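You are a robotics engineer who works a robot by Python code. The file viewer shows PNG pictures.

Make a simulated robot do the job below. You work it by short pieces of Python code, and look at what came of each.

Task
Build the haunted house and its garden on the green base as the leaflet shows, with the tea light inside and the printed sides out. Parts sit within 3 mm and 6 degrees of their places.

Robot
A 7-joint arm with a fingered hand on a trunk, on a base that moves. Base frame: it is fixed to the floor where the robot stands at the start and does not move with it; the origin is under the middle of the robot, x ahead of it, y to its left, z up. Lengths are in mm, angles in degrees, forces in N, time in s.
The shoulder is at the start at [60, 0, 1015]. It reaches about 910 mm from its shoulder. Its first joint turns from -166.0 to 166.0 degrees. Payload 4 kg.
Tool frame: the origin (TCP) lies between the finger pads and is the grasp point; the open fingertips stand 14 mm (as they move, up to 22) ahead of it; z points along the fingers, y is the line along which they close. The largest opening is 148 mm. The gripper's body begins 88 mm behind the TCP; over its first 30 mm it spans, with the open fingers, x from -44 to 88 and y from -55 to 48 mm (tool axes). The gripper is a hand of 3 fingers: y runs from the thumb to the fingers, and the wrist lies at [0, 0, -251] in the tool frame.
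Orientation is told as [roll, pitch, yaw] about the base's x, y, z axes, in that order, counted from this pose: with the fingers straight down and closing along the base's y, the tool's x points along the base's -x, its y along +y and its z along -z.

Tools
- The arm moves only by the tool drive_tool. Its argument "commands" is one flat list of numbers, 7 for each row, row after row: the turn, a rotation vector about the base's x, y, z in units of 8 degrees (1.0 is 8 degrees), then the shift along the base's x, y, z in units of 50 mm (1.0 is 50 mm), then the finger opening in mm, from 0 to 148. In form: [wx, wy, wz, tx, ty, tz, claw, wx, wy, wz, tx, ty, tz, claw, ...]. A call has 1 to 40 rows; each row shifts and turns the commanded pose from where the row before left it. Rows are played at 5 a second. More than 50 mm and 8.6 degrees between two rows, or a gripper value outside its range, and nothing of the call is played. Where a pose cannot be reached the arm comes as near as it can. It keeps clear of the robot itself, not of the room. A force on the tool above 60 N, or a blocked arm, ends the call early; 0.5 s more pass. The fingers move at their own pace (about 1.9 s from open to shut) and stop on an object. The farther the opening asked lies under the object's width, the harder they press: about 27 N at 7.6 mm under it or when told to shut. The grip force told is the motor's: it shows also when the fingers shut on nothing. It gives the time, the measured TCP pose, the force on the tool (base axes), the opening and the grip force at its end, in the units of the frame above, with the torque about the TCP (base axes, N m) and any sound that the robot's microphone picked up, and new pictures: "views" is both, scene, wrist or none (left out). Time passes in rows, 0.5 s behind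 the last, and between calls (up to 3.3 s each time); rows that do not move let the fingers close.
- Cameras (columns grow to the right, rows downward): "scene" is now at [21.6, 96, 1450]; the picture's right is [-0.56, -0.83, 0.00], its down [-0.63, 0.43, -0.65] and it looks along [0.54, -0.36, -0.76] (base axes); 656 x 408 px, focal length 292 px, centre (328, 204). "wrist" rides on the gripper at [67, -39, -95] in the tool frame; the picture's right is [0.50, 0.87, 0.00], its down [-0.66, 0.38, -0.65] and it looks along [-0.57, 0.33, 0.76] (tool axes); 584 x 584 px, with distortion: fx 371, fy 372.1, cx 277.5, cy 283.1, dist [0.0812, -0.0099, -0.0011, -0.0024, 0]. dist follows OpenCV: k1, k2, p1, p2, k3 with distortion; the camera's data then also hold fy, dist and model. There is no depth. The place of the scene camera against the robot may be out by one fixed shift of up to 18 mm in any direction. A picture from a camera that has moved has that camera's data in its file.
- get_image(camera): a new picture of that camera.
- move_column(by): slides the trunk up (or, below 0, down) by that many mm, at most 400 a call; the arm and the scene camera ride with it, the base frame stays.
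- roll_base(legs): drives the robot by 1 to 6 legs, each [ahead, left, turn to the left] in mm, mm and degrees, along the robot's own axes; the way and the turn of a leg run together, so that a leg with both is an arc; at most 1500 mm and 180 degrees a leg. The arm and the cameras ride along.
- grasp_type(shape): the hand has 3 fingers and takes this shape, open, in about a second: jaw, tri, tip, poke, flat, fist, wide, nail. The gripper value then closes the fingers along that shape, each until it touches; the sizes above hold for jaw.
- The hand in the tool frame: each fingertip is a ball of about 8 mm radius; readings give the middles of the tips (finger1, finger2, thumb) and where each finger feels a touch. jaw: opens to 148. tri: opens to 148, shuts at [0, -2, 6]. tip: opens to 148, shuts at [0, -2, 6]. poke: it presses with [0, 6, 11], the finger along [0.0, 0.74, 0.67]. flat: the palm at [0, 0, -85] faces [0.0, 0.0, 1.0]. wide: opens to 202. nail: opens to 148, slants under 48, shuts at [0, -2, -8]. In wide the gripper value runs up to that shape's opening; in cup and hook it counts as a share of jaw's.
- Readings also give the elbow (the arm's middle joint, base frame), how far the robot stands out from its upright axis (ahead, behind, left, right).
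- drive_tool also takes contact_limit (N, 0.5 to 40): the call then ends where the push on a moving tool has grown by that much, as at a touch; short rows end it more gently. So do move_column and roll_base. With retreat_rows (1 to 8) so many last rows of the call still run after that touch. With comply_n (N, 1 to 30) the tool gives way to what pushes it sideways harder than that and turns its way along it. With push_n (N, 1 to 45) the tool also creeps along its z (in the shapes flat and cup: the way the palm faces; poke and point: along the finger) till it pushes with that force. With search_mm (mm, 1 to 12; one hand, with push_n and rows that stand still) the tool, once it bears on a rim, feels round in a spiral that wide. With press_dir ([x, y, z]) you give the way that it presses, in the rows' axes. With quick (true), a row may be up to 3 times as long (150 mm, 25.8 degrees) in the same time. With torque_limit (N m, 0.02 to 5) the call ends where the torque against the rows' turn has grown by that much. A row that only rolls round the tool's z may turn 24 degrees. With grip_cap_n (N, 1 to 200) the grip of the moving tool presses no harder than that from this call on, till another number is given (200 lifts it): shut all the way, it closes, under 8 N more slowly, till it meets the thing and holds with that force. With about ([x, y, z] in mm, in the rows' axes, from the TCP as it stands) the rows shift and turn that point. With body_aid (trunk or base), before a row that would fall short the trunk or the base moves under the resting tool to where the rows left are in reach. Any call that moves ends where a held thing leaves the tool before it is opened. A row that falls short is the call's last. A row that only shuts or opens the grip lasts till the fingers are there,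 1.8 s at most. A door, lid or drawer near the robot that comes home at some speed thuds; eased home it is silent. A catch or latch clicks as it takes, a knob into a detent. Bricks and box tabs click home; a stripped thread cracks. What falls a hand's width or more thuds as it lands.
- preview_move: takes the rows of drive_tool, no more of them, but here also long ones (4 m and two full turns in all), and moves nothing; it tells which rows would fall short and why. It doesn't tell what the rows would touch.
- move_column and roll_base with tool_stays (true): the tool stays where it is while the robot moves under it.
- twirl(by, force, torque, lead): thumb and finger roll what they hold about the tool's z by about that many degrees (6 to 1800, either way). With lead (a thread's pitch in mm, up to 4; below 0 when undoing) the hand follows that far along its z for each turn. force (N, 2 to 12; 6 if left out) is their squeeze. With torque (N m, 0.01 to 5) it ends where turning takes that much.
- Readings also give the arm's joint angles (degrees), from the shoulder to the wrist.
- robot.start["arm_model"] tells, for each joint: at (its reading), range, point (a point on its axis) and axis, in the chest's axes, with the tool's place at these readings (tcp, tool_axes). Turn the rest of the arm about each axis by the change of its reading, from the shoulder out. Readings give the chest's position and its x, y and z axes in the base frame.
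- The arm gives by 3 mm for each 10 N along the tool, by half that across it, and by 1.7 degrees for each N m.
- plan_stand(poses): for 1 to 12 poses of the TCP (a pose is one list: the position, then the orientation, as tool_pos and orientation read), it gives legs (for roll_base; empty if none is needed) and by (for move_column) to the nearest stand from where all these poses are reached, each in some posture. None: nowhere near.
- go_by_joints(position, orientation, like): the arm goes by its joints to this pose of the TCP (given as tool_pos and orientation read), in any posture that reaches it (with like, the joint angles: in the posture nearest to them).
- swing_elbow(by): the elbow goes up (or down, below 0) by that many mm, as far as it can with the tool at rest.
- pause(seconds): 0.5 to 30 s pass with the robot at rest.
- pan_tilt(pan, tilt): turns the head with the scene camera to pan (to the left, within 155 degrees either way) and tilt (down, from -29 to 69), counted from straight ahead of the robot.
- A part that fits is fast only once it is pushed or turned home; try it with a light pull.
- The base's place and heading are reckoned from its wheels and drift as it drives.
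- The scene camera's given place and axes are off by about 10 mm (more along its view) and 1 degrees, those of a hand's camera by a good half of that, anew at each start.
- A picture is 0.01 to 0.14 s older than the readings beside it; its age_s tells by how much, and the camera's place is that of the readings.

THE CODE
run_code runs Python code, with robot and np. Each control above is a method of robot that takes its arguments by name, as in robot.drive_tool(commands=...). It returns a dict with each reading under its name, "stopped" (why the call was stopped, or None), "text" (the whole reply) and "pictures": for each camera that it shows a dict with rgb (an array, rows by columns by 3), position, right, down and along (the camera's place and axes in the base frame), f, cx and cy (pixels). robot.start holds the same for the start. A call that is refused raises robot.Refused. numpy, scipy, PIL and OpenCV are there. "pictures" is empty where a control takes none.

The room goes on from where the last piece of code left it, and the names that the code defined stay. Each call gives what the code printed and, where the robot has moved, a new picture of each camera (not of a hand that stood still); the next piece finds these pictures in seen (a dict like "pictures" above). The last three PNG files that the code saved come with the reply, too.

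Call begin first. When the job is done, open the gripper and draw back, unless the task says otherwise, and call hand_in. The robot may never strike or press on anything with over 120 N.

Request:
begin()

```text
The code runs in /workdir/runs/start0.
t: 0.0
tool_pos: [121.3, -290.1, 1032.5]
orientation: [0.0, -0.1, 0.1]
force: [-0.1, 0.2, -0.3]
torque: [-0.01, -0.01, 0.02]
opening: 148.0
finger_force: 0.1
shape: jaw
fingertips: [[71.6, 41.0, 6.0], [-71.6, 41.2, 5.7], [-0.1, -81.6, 5.8]]
joint angles: [3.5, -23.6, -57.8, 118.5, -20.5, 75.5, -143.7]
elbow: [-54.5, -24.4, 1334.4]
trunk travel left (down, up): [-450.0, 140.0]
robot x, y, heading: [2.4, -2.2, -0.1]
stands out: [261.0, 285.0, 308.0, 381.0]
chest position: [0.3, -0.2, 1014.3]
chest axes: [[1.0, 0.0, 0.0001], [0.0, 1.0, 0.0], [-0.0001, 0.0, 1.0]]
head pan, tilt: [-33.9, 49.8]
at 0 s; pictures: scene, wrist
```

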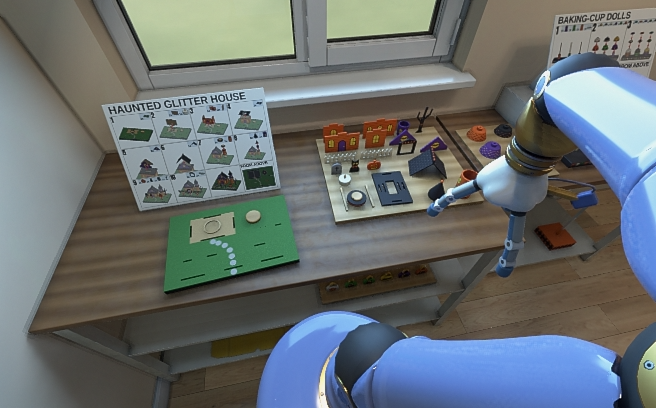

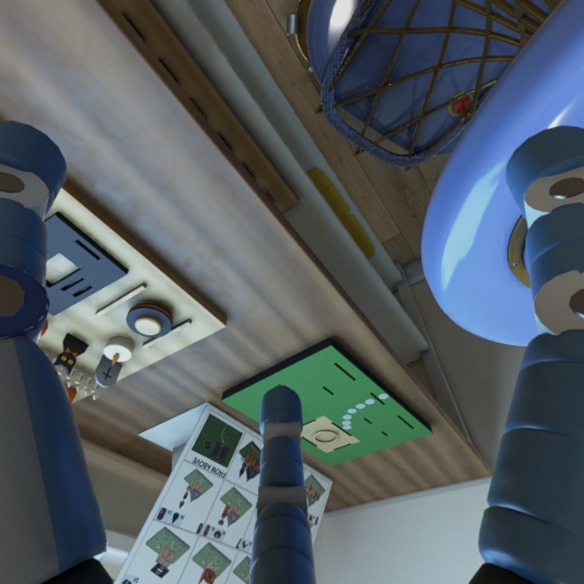

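```python
import numpy as np, cv2, json
from PIL import Image
print(robot.start.keys())
for k,v in robot.start.items():
    if k not in('pictures','text'): print(k, v)
for k,v in robot.start['pictures'].items():
    print(k,{a:b for a,b in v.items() if a!='rgb'})
im=robot.start['pictures']['scene']['rgb']
Image.fromarray(im[60:320,80:500]).resize((1680,1040),Image.LANCZOS).save('a.png')
import os; print(os.getcwd(), os.listdir('.'))
```

```text
dict_keys(['stopped', 'text', 't', 'tool_pos', 'orientation', 'force', 'torque', 'opening', 'finger_force', 'shape', 'fingertips', 'joint angles', 'elbow', 'trunk travel left (down, up)', 'robot x, y, heading', 'stands out', 'chest position', 'chest axes', 'head pan, tilt', 'pictures', 'arm_model'])
stopped None
t 0.0
tool_pos [121.3, -290.1, 1032.5]
orientation [0.0, -0.1, 0.1]
force [-0.1, 0.2, -0.3]
torque [-0.01, -0.01, 0.02]
opening 148.0
finger_force 0.1
shape jaw
fingertips [[71.6, 41.0, 6.0], [-71.6, 41.2, 5.7], [-0.1, -81.6, 5.8]]
joint angles [3.5, -23.6, -57.8, 118.5, -20.5, 75.5, -143.7]
elbow [-54.5, -24.4, 1334.4]
trunk travel left (down, up) [-450.0, 140.0]
robot x, y, heading [2.4, -2.2, -0.1]
stands out [261.0, 285.0, 308.0, 381.0]
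chest position [0.3, -0.2, 1014.3]
chest axes [[1.0, 0.0, 0.0001], [0.0, 1.0, 0.0], [-0.0001, 0.0, 1.0]]
head pan, tilt [-33.9, 49.8]
arm_model {'at': [3.49, -23.6, -57.84, 118.49, -20.49, 75.53, -143.7], 'range': [[-164.0, 164.0], [-84.0, 118.0], [-147.0, 147.0], [2.0, 147.0], [-164.0, 164.0], [-115.0, 115.0], [-172.0, 172.0]], 'point': [[60.1, 0.0, -161.7], [60.1, 0.0, 0.2], [19.7, 2.5, 92.7], [-58.5, -23.7, 316.4], [-4.5, -119.0, 323.7], [121.6, -290.6, 268.7], [121.6, -290.6, 198.7]], 'axis': [[-0.0001, 0.0, -1.0], [0.0609, 0.9981, 0.0], [-0.3996, 0.0244, 0.9164], [0.8067, 0.484, 0.3389], [0.5732, -0.7804, -0.2499], [0.8059, 0.592, 0.0], [0.0, 0.0, -1.0]], 'slides': [False, False, False, False, False, False, False], 'tcp': [121.6, -290.6, 18.0], 'tool_axes': [[-1.0, 0.0001, 0.0], [0.0001, 1.0, 0.0], [0.0, 0.0, -1.0]]}
scene {'position': array([  21.6,   96. , 1450. ]), 'right': array([-0.5579, -0.8299,  0.    ]), 'down': array([-0.6342,  0.4264, -0.645 ]), 'along': array([ 0.5353, -0.3598, -0.7642]), 'f': 291.6, 'cx': 328.0, 'cy': 204.0, 'age_s': 0.093}
wrist {'position': array([  54.2, -330. , 1127.1]), 'right': array([-0.5006,  0.8657,  0.001 ]), 'down': array([0.6554, 0.3783, 0.6536]), 'along': array([ 0.5654,  0.3279, -0.7568]), 'f': 371.0, 'cx': 277.5, 'cy': 283.1, 'fy': 372.1, 'dist': array([ 0.0812, -0.0099, -0.0011, -0.0024,  0.    ]), 'model': 'radial', 'age_s': 0.114}
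/workdir/runs/start0 ['now.json', '.link', '.new', 'a.png', '.mark', '.shown', 'printed.txt', 'pics']
at 0 s; pictures: a.png
```

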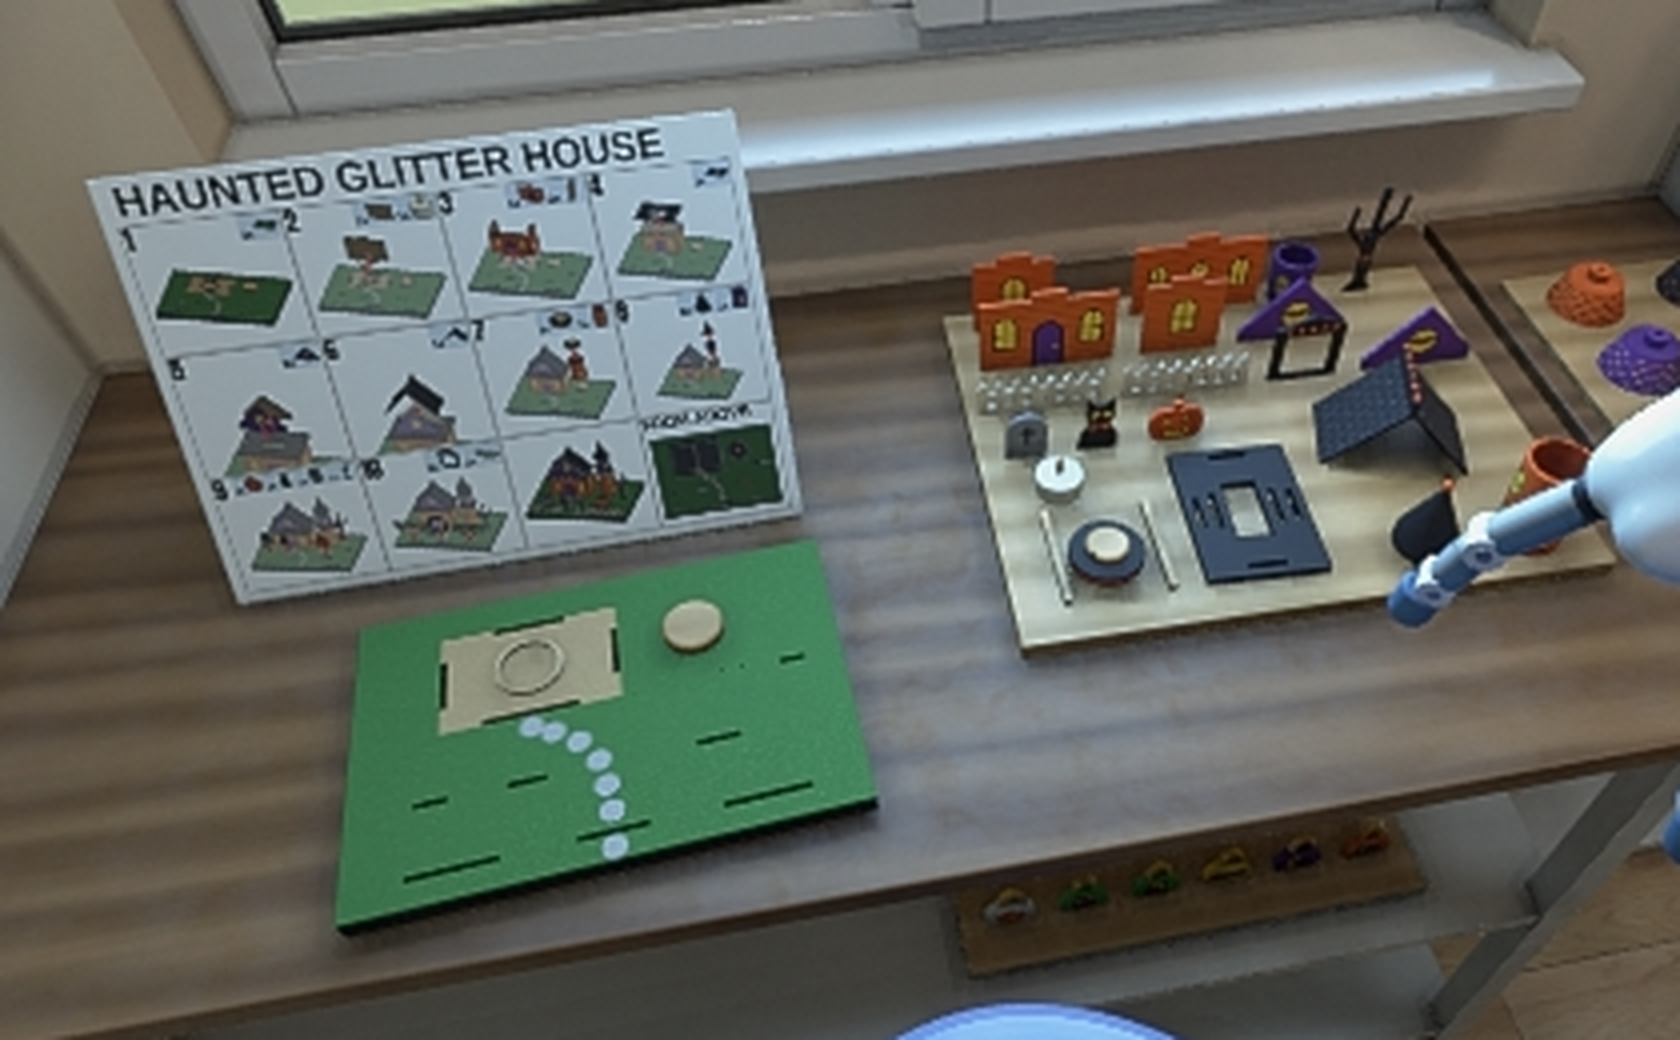

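```python
helper = r'''
import numpy as np, cv2, time, json, pickle
from PIL import Image, ImageDraw
from scipy.spatial.transform import Rotation as Rot
np.set_printoptions(precision=2, suppress=True, linewidth=160)
R0=np.diag([-1.,1.,-1.])
def ori2R(o): return Rot.from_euler('xyz',o,degrees=True).as_matrix()@R0
def R2ori(R): return Rot.from_matrix(R@R0.T).as_euler('xyz',degrees=True)
def camK(p):
    return np.array([[p['f'],0,p['cx']],[0,p.get('fy',p['f']),p['cy']],[0,0,1.]]), np.array(p.get('dist',np.zeros(5)),float)
def camR(p):
    M=np.array([p['right'],p['down'],p['along']],float).T
    U,S,Vt=np.linalg.svd(M); return U@Vt
def ray(p,uv):
    K,D=camK(p)
    x=cv2.undistortPoints(np.array([[uv]],float),K,D)[0,0]
    d=camR(p)@np.array([x[0],x[1],1.]); return np.array(p['position'],float), d/np.linalg.norm(d)
def onz(p,uv,z):
    o,d=ray(p,uv); return o+d*(z-o[2])/d[2]
def onplane(p,uv,p0,n):
    o,d=ray(p,uv); n=np.array(n,float); return o+d*((np.array(p0)-o)@n)/(d@n)
def proj(p,X):
    K,D=camK(p); X=np.array(X,float); sh=X.shape
    Xc=(X.reshape(-1,3)-p['position'])@camR(p)
    x=Xc[:,0]/Xc[:,2]; y=Xc[:,1]/Xc[:,2]; r2=x*x+y*y
    k=1+D[0]*r2+D[1]*r2*r2+D[4]*r2**3
    xd=x*k+2*D[2]*x*y+D[3]*(r2+2*x*x); yd=y*k+D[2]*(r2+2*y*y)+2*D[3]*x*y
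    return np.stack([K[0,0]*xd+K[0,2],K[1,1]*yd+K[1,2]],1).reshape(sh[:-1]+(2,))
def tri(obs):
    A=np.zeros((3,3));b=np.zeros(3);rs=[]
    for p,uv in obs:
        o,d=ray(p,uv);M=np.eye(3)-np.outer(d,d);A+=M;b+=M@o;rs.append((o,M))
    X=np.linalg.solve(A,b); return X,[round(float(np.linalg.norm(M@(X-o))),2) for o,M in rs]
def crop(p,x0,y0,x1,y1,s=4,name='a.png',grid=0,gain=1.0):
    rgb=p['rgb'] if isinstance(p,dict) else p
    a=np.clip(rgb[y0:y1,x0:x1]*float(gain),0,255).astype(np.uint8)
    im=Image.fromarray(a).resize((int((x1-x0)*s),int((y1-y0)*s)),Image.BICUBIC)
    if grid:
        d=ImageDraw.Draw(im)
        for x in range((x0//grid+1)*grid,x1,grid):
            X=(x-x0+0.5)*s; d.line([(X,0),(X,10)],fill=(255,255,0)); d.text((X+2,10),str(x),fill=(255,255,0))
        for y in range((y0//grid+1)*grid,y1,grid):
            Y=(y-y0+0.5)*s; d.line([(0,Y),(10,Y)],fill=(255,255,0)); d.text((12,Y-5),str(y),fill=(255,255,0))
    if name: im.save(name)
    return im
'''
open('helper.py','w').write(helper); exec(helper)
S=robot.start['pictures']['scene'];W=robot.start['pictures']['wrist']
for a,b in [((299,260),(331,340)),((164,291.5),(431,430)),((284,195),(223,399)),((335.5,222),(226,323))]:
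    print(tri([(S,a),(W,b)]))
```

```text
(array([378.62, -52.81, 770.38]), [1.75, 1.75])
(array([495.38, 263.83, 764.23]), [1.8, 1.8])
(array([ 598.04, -126.59,  772.59]), [4.41, 4.41])
(array([ 424.88, -201.56,  770.47]), [3.67, 3.67])
at 0 s; pictures: none, as the robot has not moved
```

```python
def sp(x,y): return (80+x/4-0.5,60+y/4-0.5)
for n,uv,z in [('base NL',sp(337,922),768),('base NR',sp(877,797),768),('base FR',sp(817,541),768),('base FL',sp(360,630),768),
 ('tray NL',sp(1022,648),768),('tray NR',sp(1612,562),768),('tray FL',sp(945,318),768),('tray FR',sp(1415,266),768),
 ('leaf BL',sp(240,602),756),('leaf BR',sp(803,515),756),('edge L',(29,331),756),('edge R',(500,246),756),('table FL',(105,154),756),('table FR',(437,116),756)]:
    print(n,onz(S,uv,z))
print(robot.start['text'])
```

```text
base NL [495.01 262.78 768.  ]
base NR [385.35 -55.39 768.  ]
base FR [ 608.54 -130.87  768.  ]
base FL [718.51 190.86 768.  ]
tray NL [ 432.58 -204.82  768.  ]
tray NR [ 245.86 -631.15  768.  ]
tray FL [ 791.17 -365.68  768.  ]
tray FR [ 602.02 -795.47  768.  ]
leaf BL [809.72 261.53 756.  ]
leaf BR [ 650.46 -138.98  756.  ]
edge L [573.54 545.47 756.  ]
edge R [ 114.6  -541.98  756.  ]
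table FL [1158.51  310.21  756.  ]
table FR [ 652.93 -877.2   756.  ]
t: 0.0
tool_pos: [121.3, -290.1, 1032.5]
orientation: [0.0, -0.1, 0.1]
force: [-0.1, 0.2, -0.3]
torque: [-0.01, -0.01, 0.02]
opening: 148.0
finger_force: 0.1
shape: jaw
fingertips: [[71.6, 41.0, 6.0], [-71.6, 41.2, 5.7], [-0.1, -81.6, 5.8]]
joint angles: [3.5, -23.6, -57.8, 118.5, -20.5, 75.5, -143.7]
elbow: [-54.5, -24.4, 1334.4]
trunk travel left (down, up): [-450.0, 140.0]
robot x, y, heading: [2.4, -2.2, -0.1]
stands out: [261.0, 285.0, 308.0, 381.0]
chest position: [0.3, -0.2, 1014.3]
chest axes: [[1.0, 0.0, 0.0001], [0.0, 1.0, 0.0], [-0.0001, 0.0, 1.0]]
head pan, tilt: [-33.9, 49.8]
at 0 s; pictures: none, as the robot has not moved
```

```python
ims=[]
for pan,tilt in [(20,69),(-80,60),(90,55),(-10,35)]:
    r=robot.pan_tilt(pan=pan,tilt=tilt); ims.append(r['pictures']['scene']['rgb']); print(r['pictures']['scene']['position'])
Image.fromarray(np.vstack([np.hstack(ims[:2]),np.hstack(ims[2:])])).save('a.png')
```

```text
[   3.8  174.2 1422.4]
[ -45.6   69.2 1433.7]
[ -60.1  242.1 1441.5]
[  53.2  131.  1477.7]
at 9 s; pictures: scene, wrist, a.png
```

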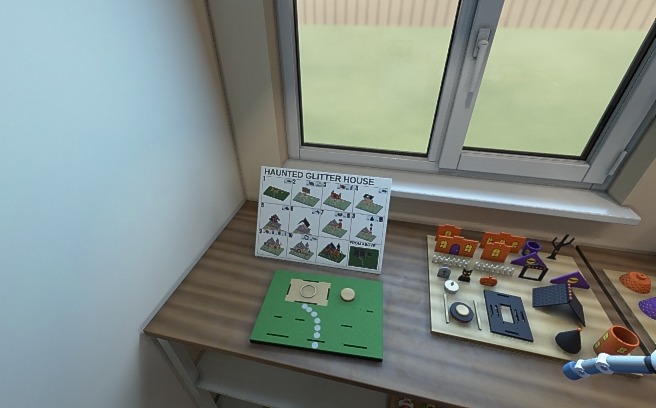

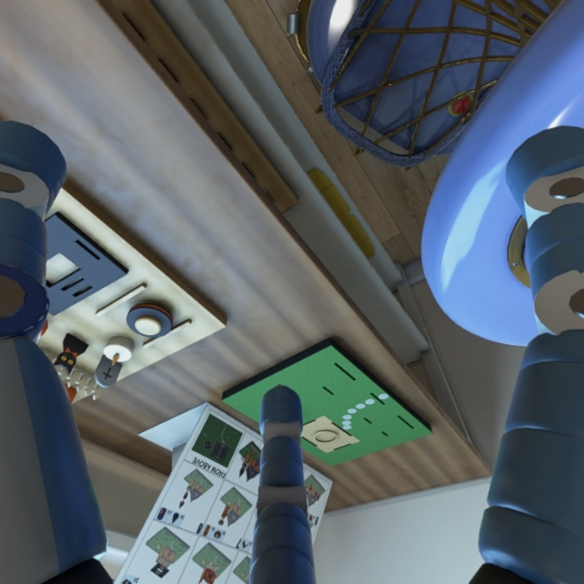

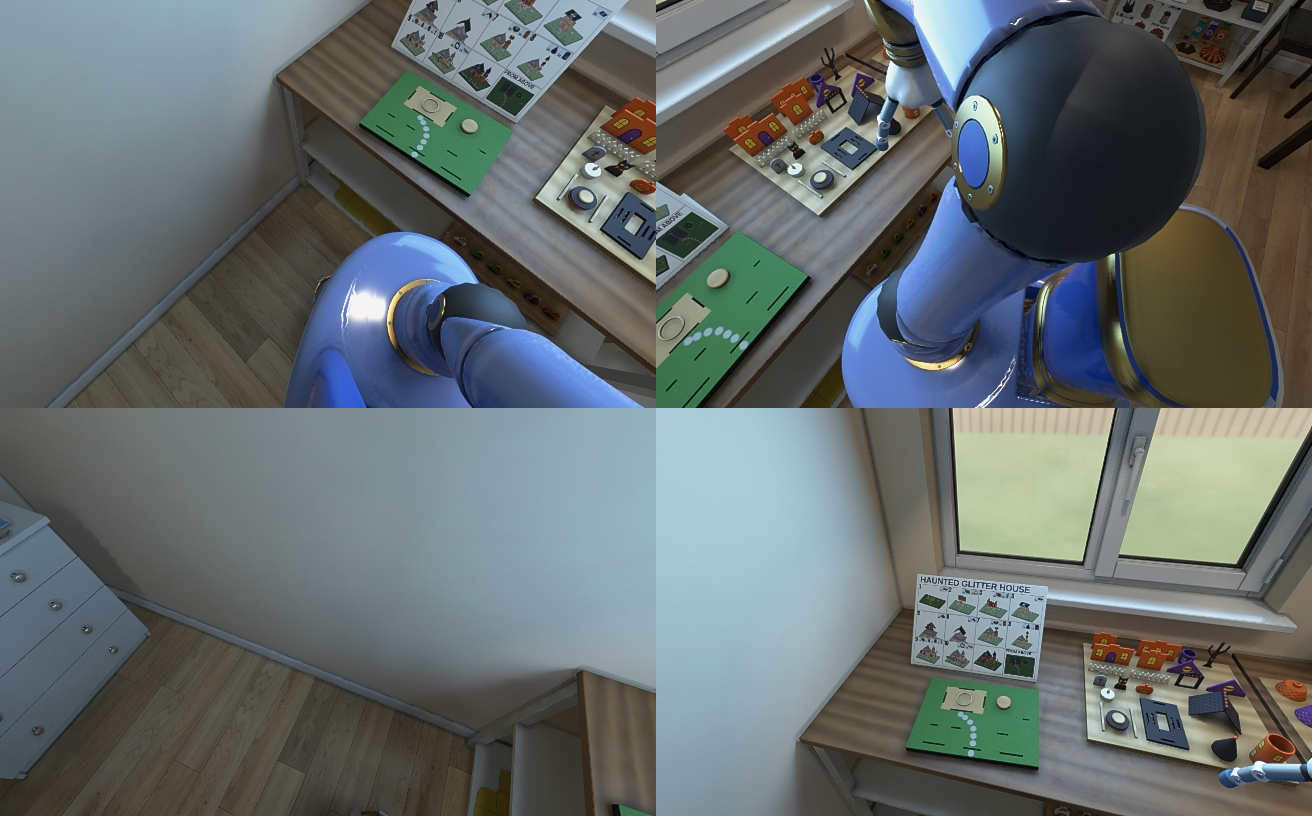

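```python
h2=r'''
AM=robot.start['arm_model']
_at=np.array(AM['at']);_pt=np.array(AM['point']);_ax=np.array(AM['axis']);_ax/=np.linalg.norm(_ax,axis=1)[:,None];_rg=np.array(AM['range'])
def fk_chest(q,allp=False):
    R=np.eye(3);t=np.zeros(3);P=[];A=[]
    for i in range(7):
        P.append(R@_pt[i]+t);A.append(R@_ax[i])
        Ri=Rot.from_rotvec(_ax[i]*np.radians(q[i]-_at[i])).as_matrix()
        t=t+R@(_pt[i]-Ri@_pt[i]);R=R@Ri
    p=R@np.array(AM['tcp'])+t;Rt=R@np.array(AM['tool_axes']).T
    return (p,Rt,np.array(P),np.array(A)) if allp else (p,Rt)
TH=-22.9
RT=Rot.from_euler('z',TH,degrees=True).as_matrix()   # table frame -> base frame
def T2B(p): return np.array(p,float)@RT.T
def B2T(p): return np.array(p,float)@RT
ST={'r':robot.start}
def upd(r):
    if 'tool_pos' in r: ST['r']=r
    return r
def pose():
    r=ST['r']; return B2T(r['tool_pos']), RT.T@ori2R(r['orientation'])
def toT(p):
    q=dict(p); q['position']=B2T(p['position'])
    for k in('right','down','along'): q[k]=B2T(p[k])
    return q
def show(r=None):
    r=r or ST['r']; p=B2T(r['tool_pos']);R=RT.T@ori2R(r['orientation'])
    print('t',r['t'],'T pos',p,'ori',R2ori(R),'F',B2T(r['force']),'open',r['opening'],'grip',r['finger_force'],'stop',r['stopped'],'q',r['joint angles'])
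'''
open('h2.py','w').write(h2); exec(h2)
r=upd(robot.roll_base(legs=[[0,0,-22.8]])); print(r['text'])
print(_pt[3]-_pt[1],np.linalg.norm(_pt[3]-_pt[1]),np.linalg.norm(_pt[5]-_pt[3]))
show()
```

```text
t: 10.4
tool_pos: [0.0, -314.7, 1032.3]
orientation: [0.0, -0.1, -22.7]
force: [1.0, 0.6, 0.3]
torque: [0.02, 0.02, 0.0]
opening: 148.0
finger_force: 0.1
shape: jaw
fingertips: [[71.6, 41.0, 6.0], [-71.6, 41.2, 5.7], [-0.1, -81.6, 5.8]]
joint angles: [3.5, -23.6, -57.9, 118.5, -20.5, 75.5, -143.7]
elbow: [-63.2, 3.3, 1330.4]
trunk travel left (down, up): [-450.0, 140.0]
robot x, y, heading: [0.3, 2.6, -23.0]
stands out: [261.0, 324.0, 324.0, 381.0]
chest position: [0.3, -0.2, 1014.3]
chest axes: [[0.9223, -0.3866, 0.0001], [0.3866, 0.9223, 0.0], [-0.0001, 0.0, 1.0]]
head pan, tilt: [-10.0, 35.1]
[-118.6  -23.7  316.2] 338.5411201021229 325.4948693912087
t 10.4 T pos [ 122.46 -289.9  1032.3 ] ori [ 0.  -0.1  0.2] F [0.69 0.94 0.3 ] open 148.0 grip 0.1 stop None q [3.5, -23.6, -57.9, 118.5, -20.5, 75.5, -143.7]
at 10 s; pictures: scene, wrist
```

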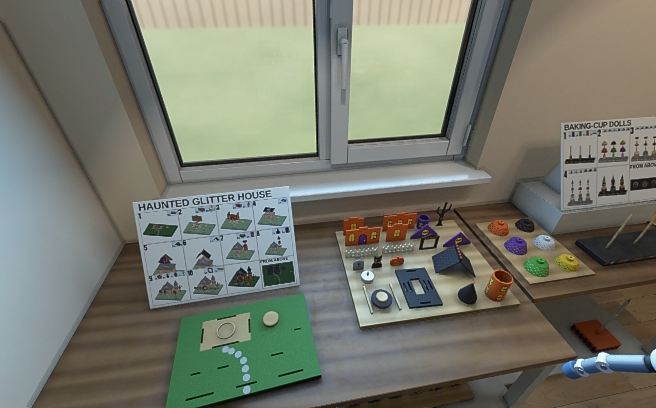

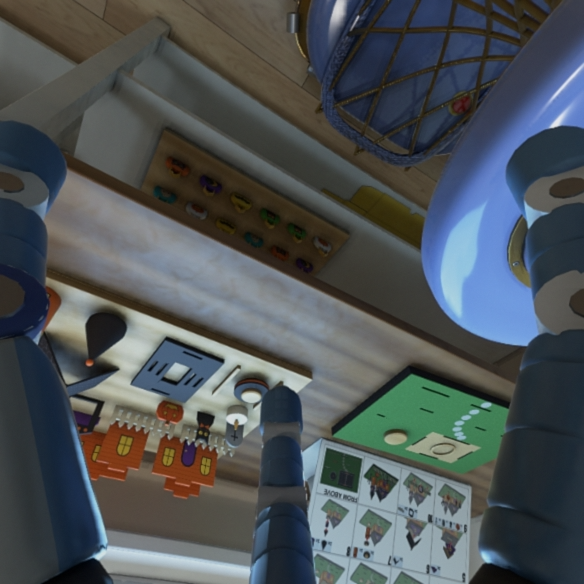

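```python
h3=r'''
GR={'open':148.0}
def mkrows(p0,Ra,p1,Rb,op,step=40.,astep=7.5,n=None):
    d=np.array(p1,float)-p0; rv=Rot.from_matrix(Rb@Ra.T).as_rotvec(degrees=True)
    n=n or int(max(1,np.ceil(np.linalg.norm(d)/step),np.ceil(np.linalg.norm(rv)/astep)))
    return [list(T2B(rv)/n/8)+list(T2B(d)/n/50)+[float(op)] for _ in range(n)]
def flat(rows): return [float(x) for r in rows for x in r]
def drive(rows,**kw):
    r=None
    for i in range(0,len(rows),40):
        r=upd(robot.drive_tool(commands=flat(rows[i:i+40]),**kw))
        if r['stopped']: print('STOPPED',r['stopped']); break
    return r
def asR(R):
    if R is None: return pose()[1]
    R=np.array(R,float); return ori2R(R) if R.shape==(3,) else R
def mv(p=None,R=None,op=None,step=40.,astep=7.5,hold=0,**kw):
    p0,Ra=pose(); Rb=asR(R); p=p0 if p is None else np.array(p,float)
    if op is not None: GR['open']=op
    rows=mkrows(p0,Ra,p,Rb,GR['open'],step,astep)+[[0]*6+[GR['open']]]*hold
    return drive(rows,**kw)
def rel(d,op=None,step=40.,hold=0,**kw):
    p0,Ra=pose()
    if op is not None: GR['open']=op
    return drive(mkrows(p0,Ra,p0+np.array(d,float),Ra,GR['open'],step)+[[0]*6+[GR['open']]]*hold,**kw)
def prev(*wps):
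    p0,Ra=pose();rows=[]
    for p,R in wps:
        Rb=asR(R);rows+=mkrows(p0,Ra,p,Rb,GR['open'],1e4,170);p0=np.array(p,float);Ra=Rb
    return robot.preview_move(commands=flat(rows))['text']
PICS=[]
def snap(cam='wrist'):
    r=robot.get_image(camera=cam); p=toT(r['pictures'][cam])
    p['tp'],p['tR']=pose(); p['cam']=cam; p['q']=ST['r']['joint angles']; p['id']=len(PICS); p['base']=ST['r']['robot x, y, heading']; PICS.append(p); return p
_w=robot.start['pictures']['wrist'];_R=ori2R(robot.start['orientation'])
CP=_R.T@(_w['position']-np.array(robot.start['tool_pos'])); CR=_R.T@camR(_w)
def lookpose(target,dist,az,el,roll=0):
    # tool pose so that the wrist camera looks at target from azimuth az (direction of view), el degrees down
    a=np.array([np.cos(np.radians(el))*np.cos(np.radians(az)),np.cos(np.radians(el))*np.sin(np.radians(az)),-np.sin(np.radians(el))])
    rt=np.array([-np.sin(np.radians(az)),np.cos(np.radians(az)),0]); dn=np.cross(a,rt)
    C=Rot.from_rotvec(a*np.radians(roll)).as_matrix()@np.array([rt,dn,a]).T; R=C@CR.T
    return np.array(target,float)-a*dist-R@CP,R
'''
open('h3.py','w').write(h3); exec(h3)
print(CP,CR)
r=robot.get_image(camera='scene'); print(r.keys())
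S=snap('scene')
for n,uv in [('BL',(150,309)),('BR',(301,285))]: print(onz(S,uv,756))
print(tri([(S,(133,203)),(toT(robot.start['pictures']['scene']),sp(87,182))]))
p,R=lookpose([700,340,900],330,10,30); print(p,R2ori(R))
print(prev(([350,-150,1050],[0,0,-20]),(p,R)))
```

```text
[ 67.   -39.78 -94.72] [[ 0.5  -0.66 -0.56]
 [ 0.87  0.38  0.33]
 [-0.   -0.65  0.76]]
dict_keys(['stopped', 'text', 'taken', 'pictures'])
[638.94 543.79 756.  ]
[650.59 112.21 756.  ]
(array([ 702.78,  502.11, 1072.6 ]), [4.5, 4.5])
[ 521.63  309.41 1001.3 ] [  9.81 -16.67 -21.4 ]
every row is in reach
fingertips at the last pose, as now bent (base frame): [[581.0, 159.0, 983.0], [678.0, 64.0, 1023.0], [549.0, 21.0, 983.0]]
at 10 s; pictures: scene, wrist
```

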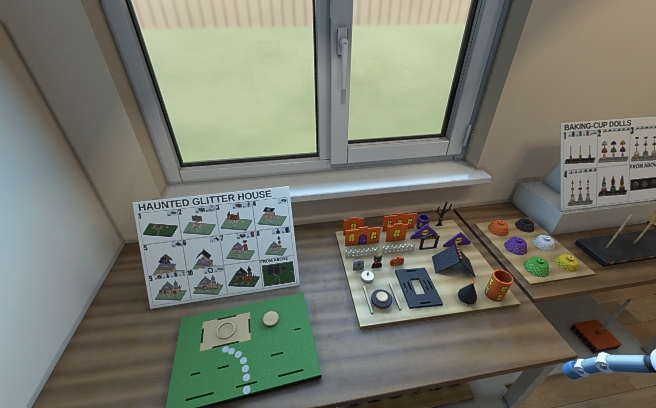

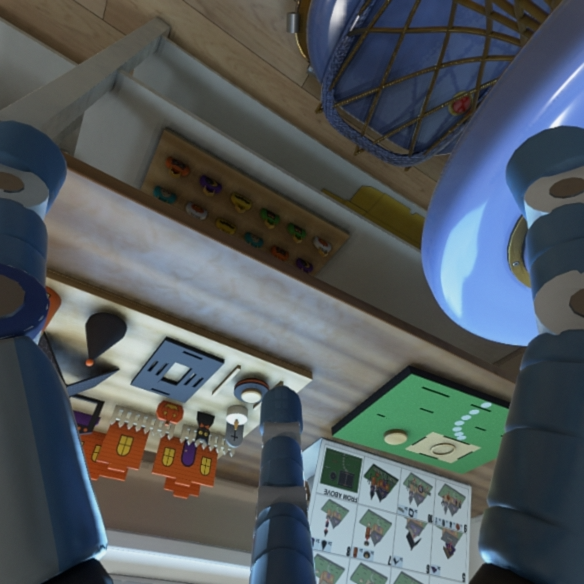

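```python
mv([350,-150,1050],[0,0,-20]); show()
p,R=lookpose([675,335,900],340,0,22); print(p,R2ori(R))
mv(p,R); show(); print(ST['r']['elbow'])
W=snap()
crop(W['rgb'][::-1,::-1],0,0,584,584,2)
```

```text
t 12.4 T pos [ 351.36 -150.76 1051.  ] ori [  0.2   0.  -20. ] F [-0.42  0.47 -0.4 ] open 148.0 grip 0.0 stop None q [-3.5, -5.8, -28.8, 110.6, -2.7, 74.6, -94.3]
[472.41 335.85 978.88] [ 14.34 -23.45 -32.96]
t 15.9 T pos [470.03 337.72 978.1 ] ori [ 14.1 -23.1 -33.1] F [0.7 0.4 0.1] open 148.0 grip 0.0 stop None q [-38.0, 19.9, 13.2, 98.3, -33.6, 49.2, 9.4]
[197.0, 25.3, 1321.0]
at 16 s; pictures: scene, wrist, a.png
```

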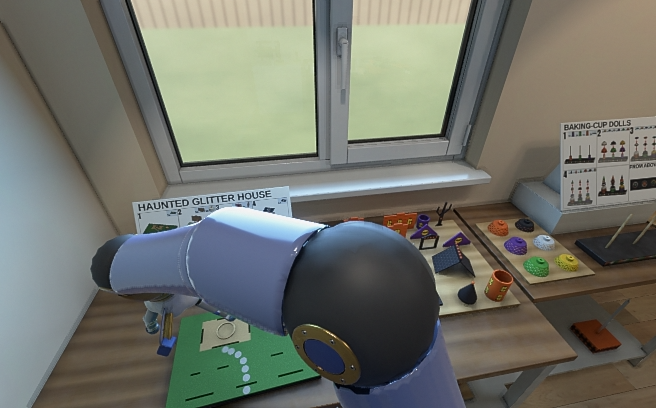

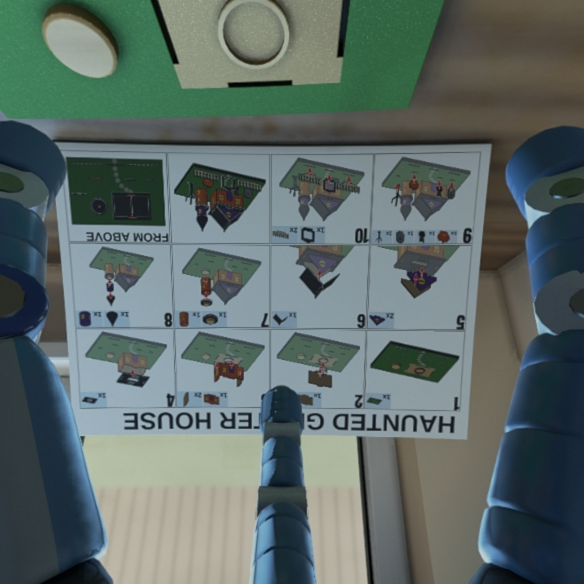

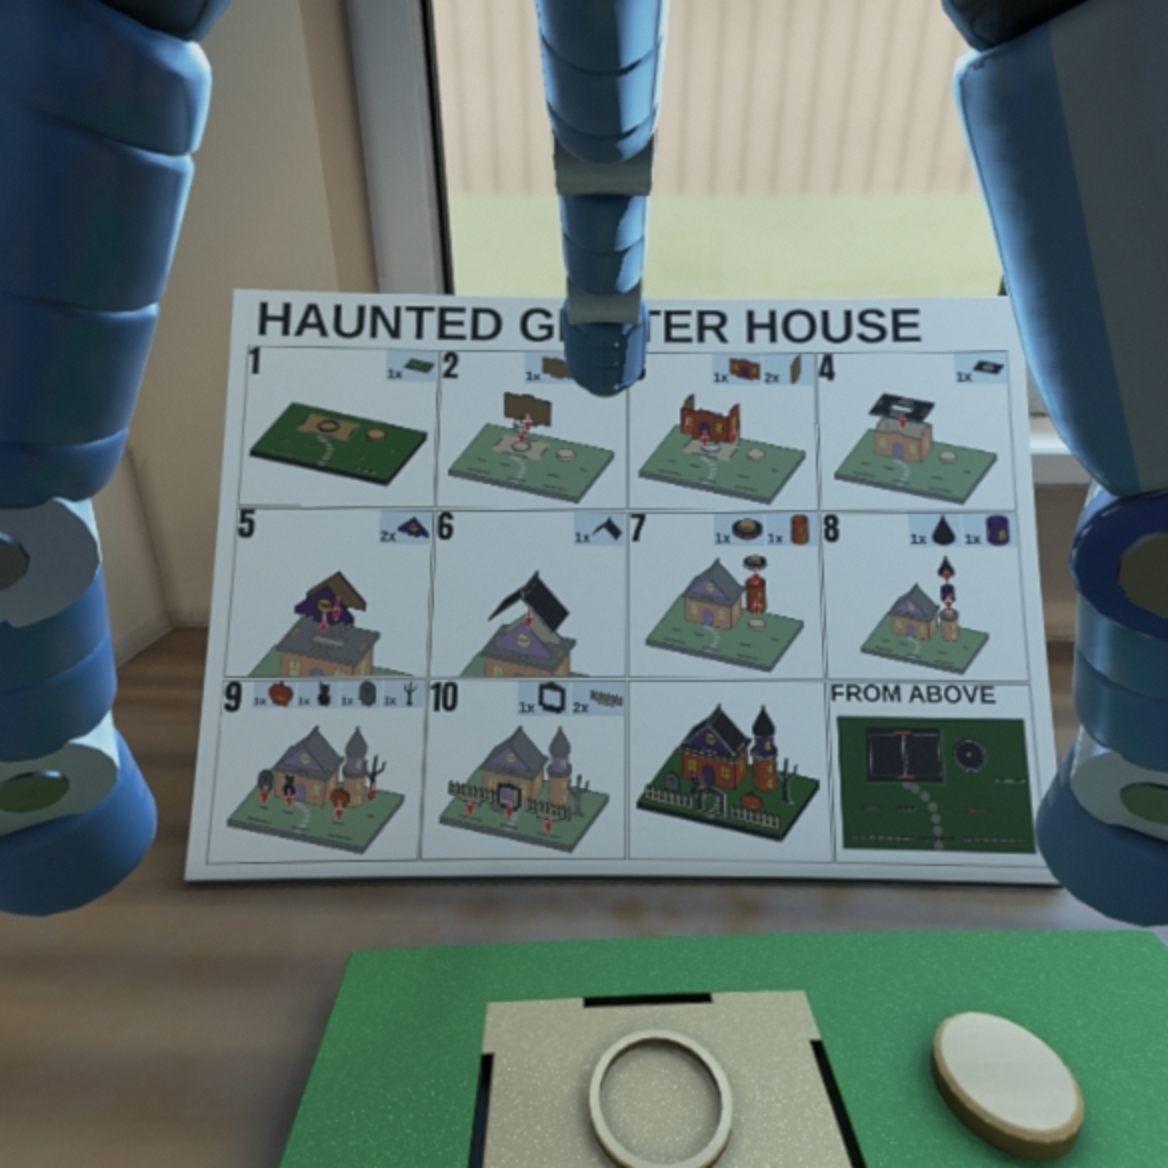

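```python
S0=toT(robot.start['pictures']['scene'])
print(tri([(W,(467,439)),(S,(133,203)),(S0,sp(87,182))]),tri([(W,(492,143)),(S,(150,309)),(S0,sp(240,602))]))
print(onz(W,(492,143),756),onz(W,(70,140),756), onz(W,(408,107),768))
ims=[]
def lp(v,z): return [640+(z-756)*0.2,v,z]
for v,z in [(440,985),(235,985)]:
    p,R=lookpose(lp(v,z),225,0,14); print(p,R2ori(R)); mv(p,R); show()
    ims.append(snap())
crop(ims[0]['rgb'][::-1,::-1],40,100,560,500,3,'a.png');crop(ims[1]['rgb'][::-1,::-1],40,100,560,500,3,'b.png')
```

```text
(array([ 780.06,  540.55, 1028.41]), [9.54, 1.8, 10.2]) (array([600.97, 517.4 , 803.91]), [6.81, 1.0, 7.2])
[657.16 548.86 756.  ] [653.11 134.07 756.  ] [600.24 447.25 768.  ]
[ 585.79  440.85 1007.09] [ 19.36 -30.08 -35.22]
t 17.4 T pos [ 585.93  438.02 1005.5 ] ori [ 19.3 -30.2 -35.3] F [ 0.62 -0.17  0.6 ] open 148.0 grip 0.1 stop None q [-43.4, 43.5, 10.8, 57.5, -39.5, 60.7, 4.1]
[ 585.79  235.85 1007.09] [ 19.36 -30.08 -35.22]
t 19.0 T pos [ 584.62  237.08 1007.1 ] ori [ 19.6 -30.1 -35.2] F [-0.74 -0.31 -0.3 ] open 148.0 grip 0.0 stop None q [-24.5, 18.7, 8.9, 97.9, -35.6, 37.8, -4.1]
at 19 s; pictures: scene, wrist, a.png, b.png
```

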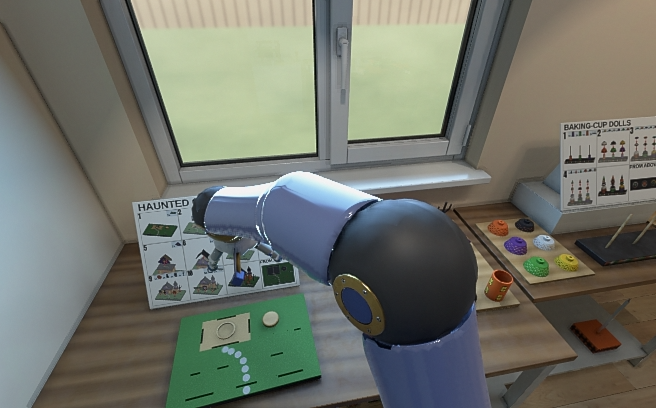

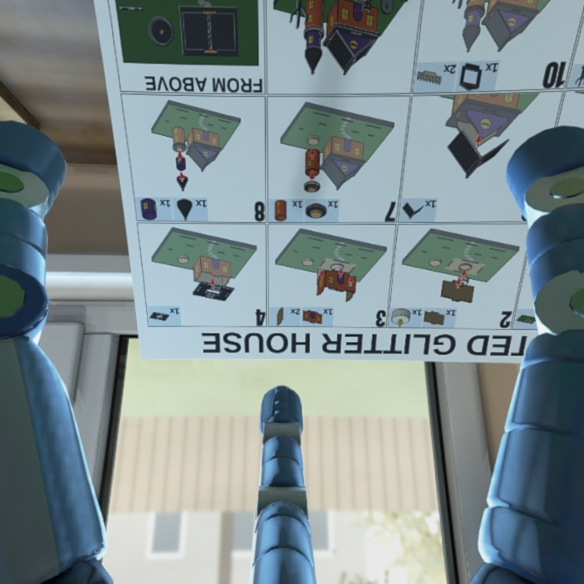

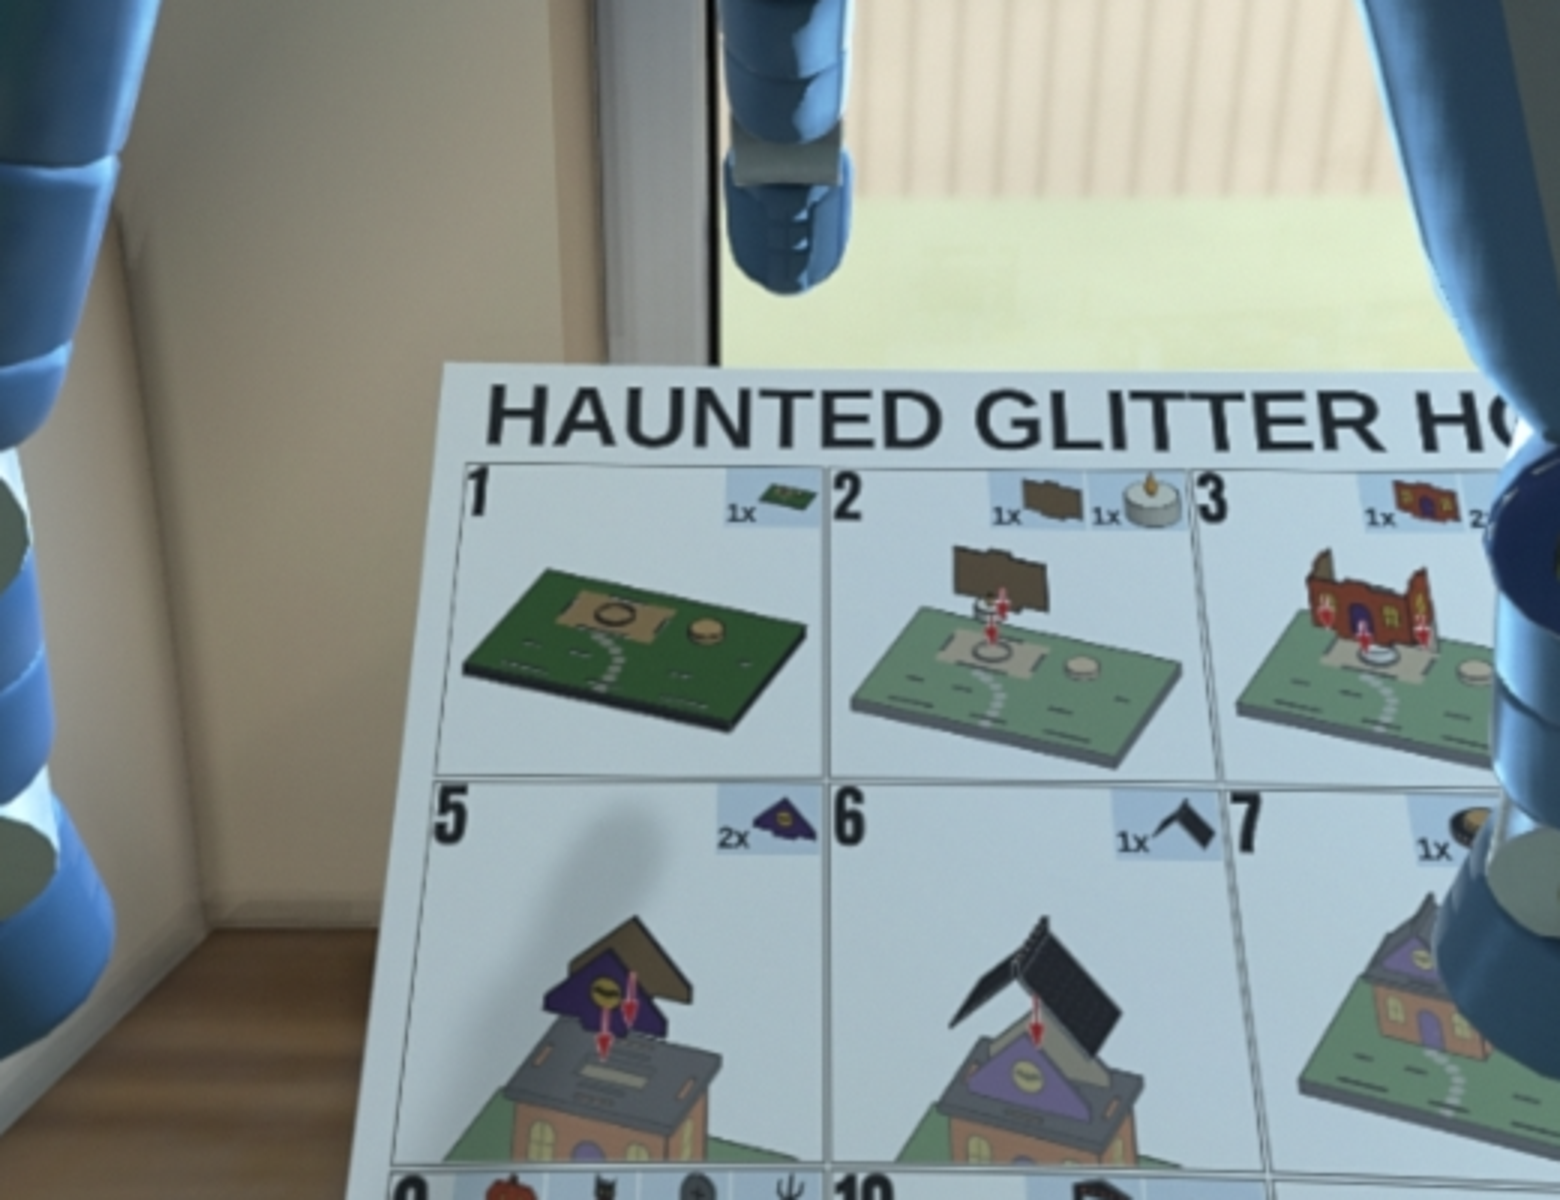

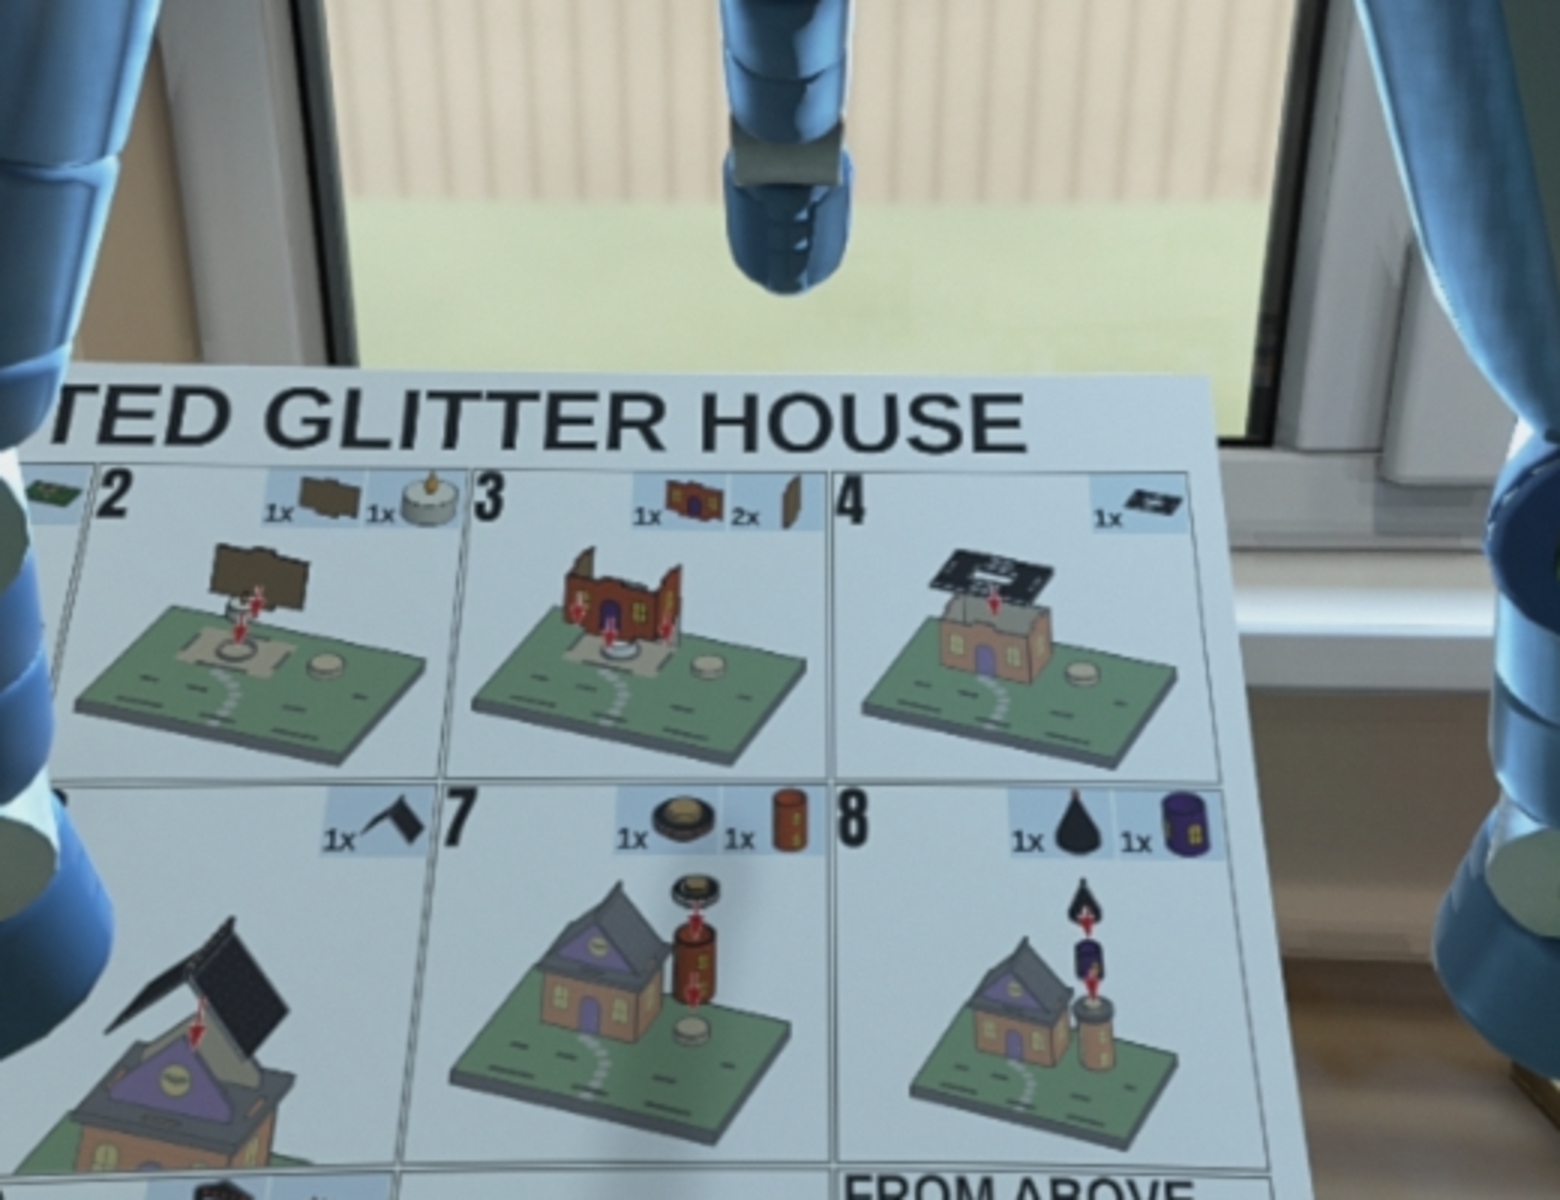

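```python
def c2(x,y): return (583-(40+x/3-0.5),583-(100+y/3-0.5))
print(tri([(W,(467,439)),(ims[0],c2(445,362))]), tri([(ims[0],c2(1190,470)),(ims[1],c2(473,467))]), tri([(ims[0],c2(828,778)),(W,(583-437/2,583-510/2))]))
def lp(v,z): return [656+(z-756)*0.42,v,z]
L=[]
for v,z in [(200,860),(300,860),(400,860),(490,860)]:
    p,R=lookpose(lp(v,z),210,0,30); mv(p,R); show()
    L.append(snap())
crop(L[0]['rgb'][::-1,::-1],70,200,520,560,3.5,'a.png',gain=1.2);crop(L[1]['rgb'][::-1,::-1],70,200,520,560,3.5,'b.png',gain=1.2);crop(L[3]['rgb'][::-1,::-1],70,200,520,560,3.5,'c.png',gain=1.2)
```

```text
(array([ 804.98,  541.56, 1026.94]), [0.69, 0.69]) (array([ 782.76,  328.74, 1000.44]), [0.95, 0.95]) (array([749.16, 429.93, 920.2 ]), [0.8, 0.8])
t 20.1 T pos [620.3  198.63 900.2 ] ori [  9.7 -16.6 -31.4] F [0.9 0.7 0.3] open 148.0 grip 0.0 stop None q [-12.9, 35.4, 13.9, 85.9, -22.9, 44.0, -22.4]
t 21.2 T pos [625.15 300.22 902.8 ] ori [  9.6 -16.8 -31.6] F [-0.56  0.3  -0.8 ] open 148.0 grip 0.2 stop None q [-24.6, 44.1, 12.8, 69.7, -24.7, 52.9, -14.6]
t 22.3 T pos [626.14 402.47 902.4 ] ori [  9.6 -16.6 -31.1] F [-0.22  0.78 -0.5 ] open 148.0 grip 0.0 stop None q [-35.2, 58.4, 12.5, 42.6, -25.2, 66.5, -12.3]
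t 23.1 T pos [621.54 445.47 900.2 ] ori [ 10.2 -16.7 -31.2] F [-0.38  0.38 -0.1 ] open 148.0 grip 0.1 stop None q [-41.2, 72.2, 12.2, 15.1, -25.3, 79.0, -14.9]
at 23 s; pictures: scene, wrist, a.png, b.png, c.png
```

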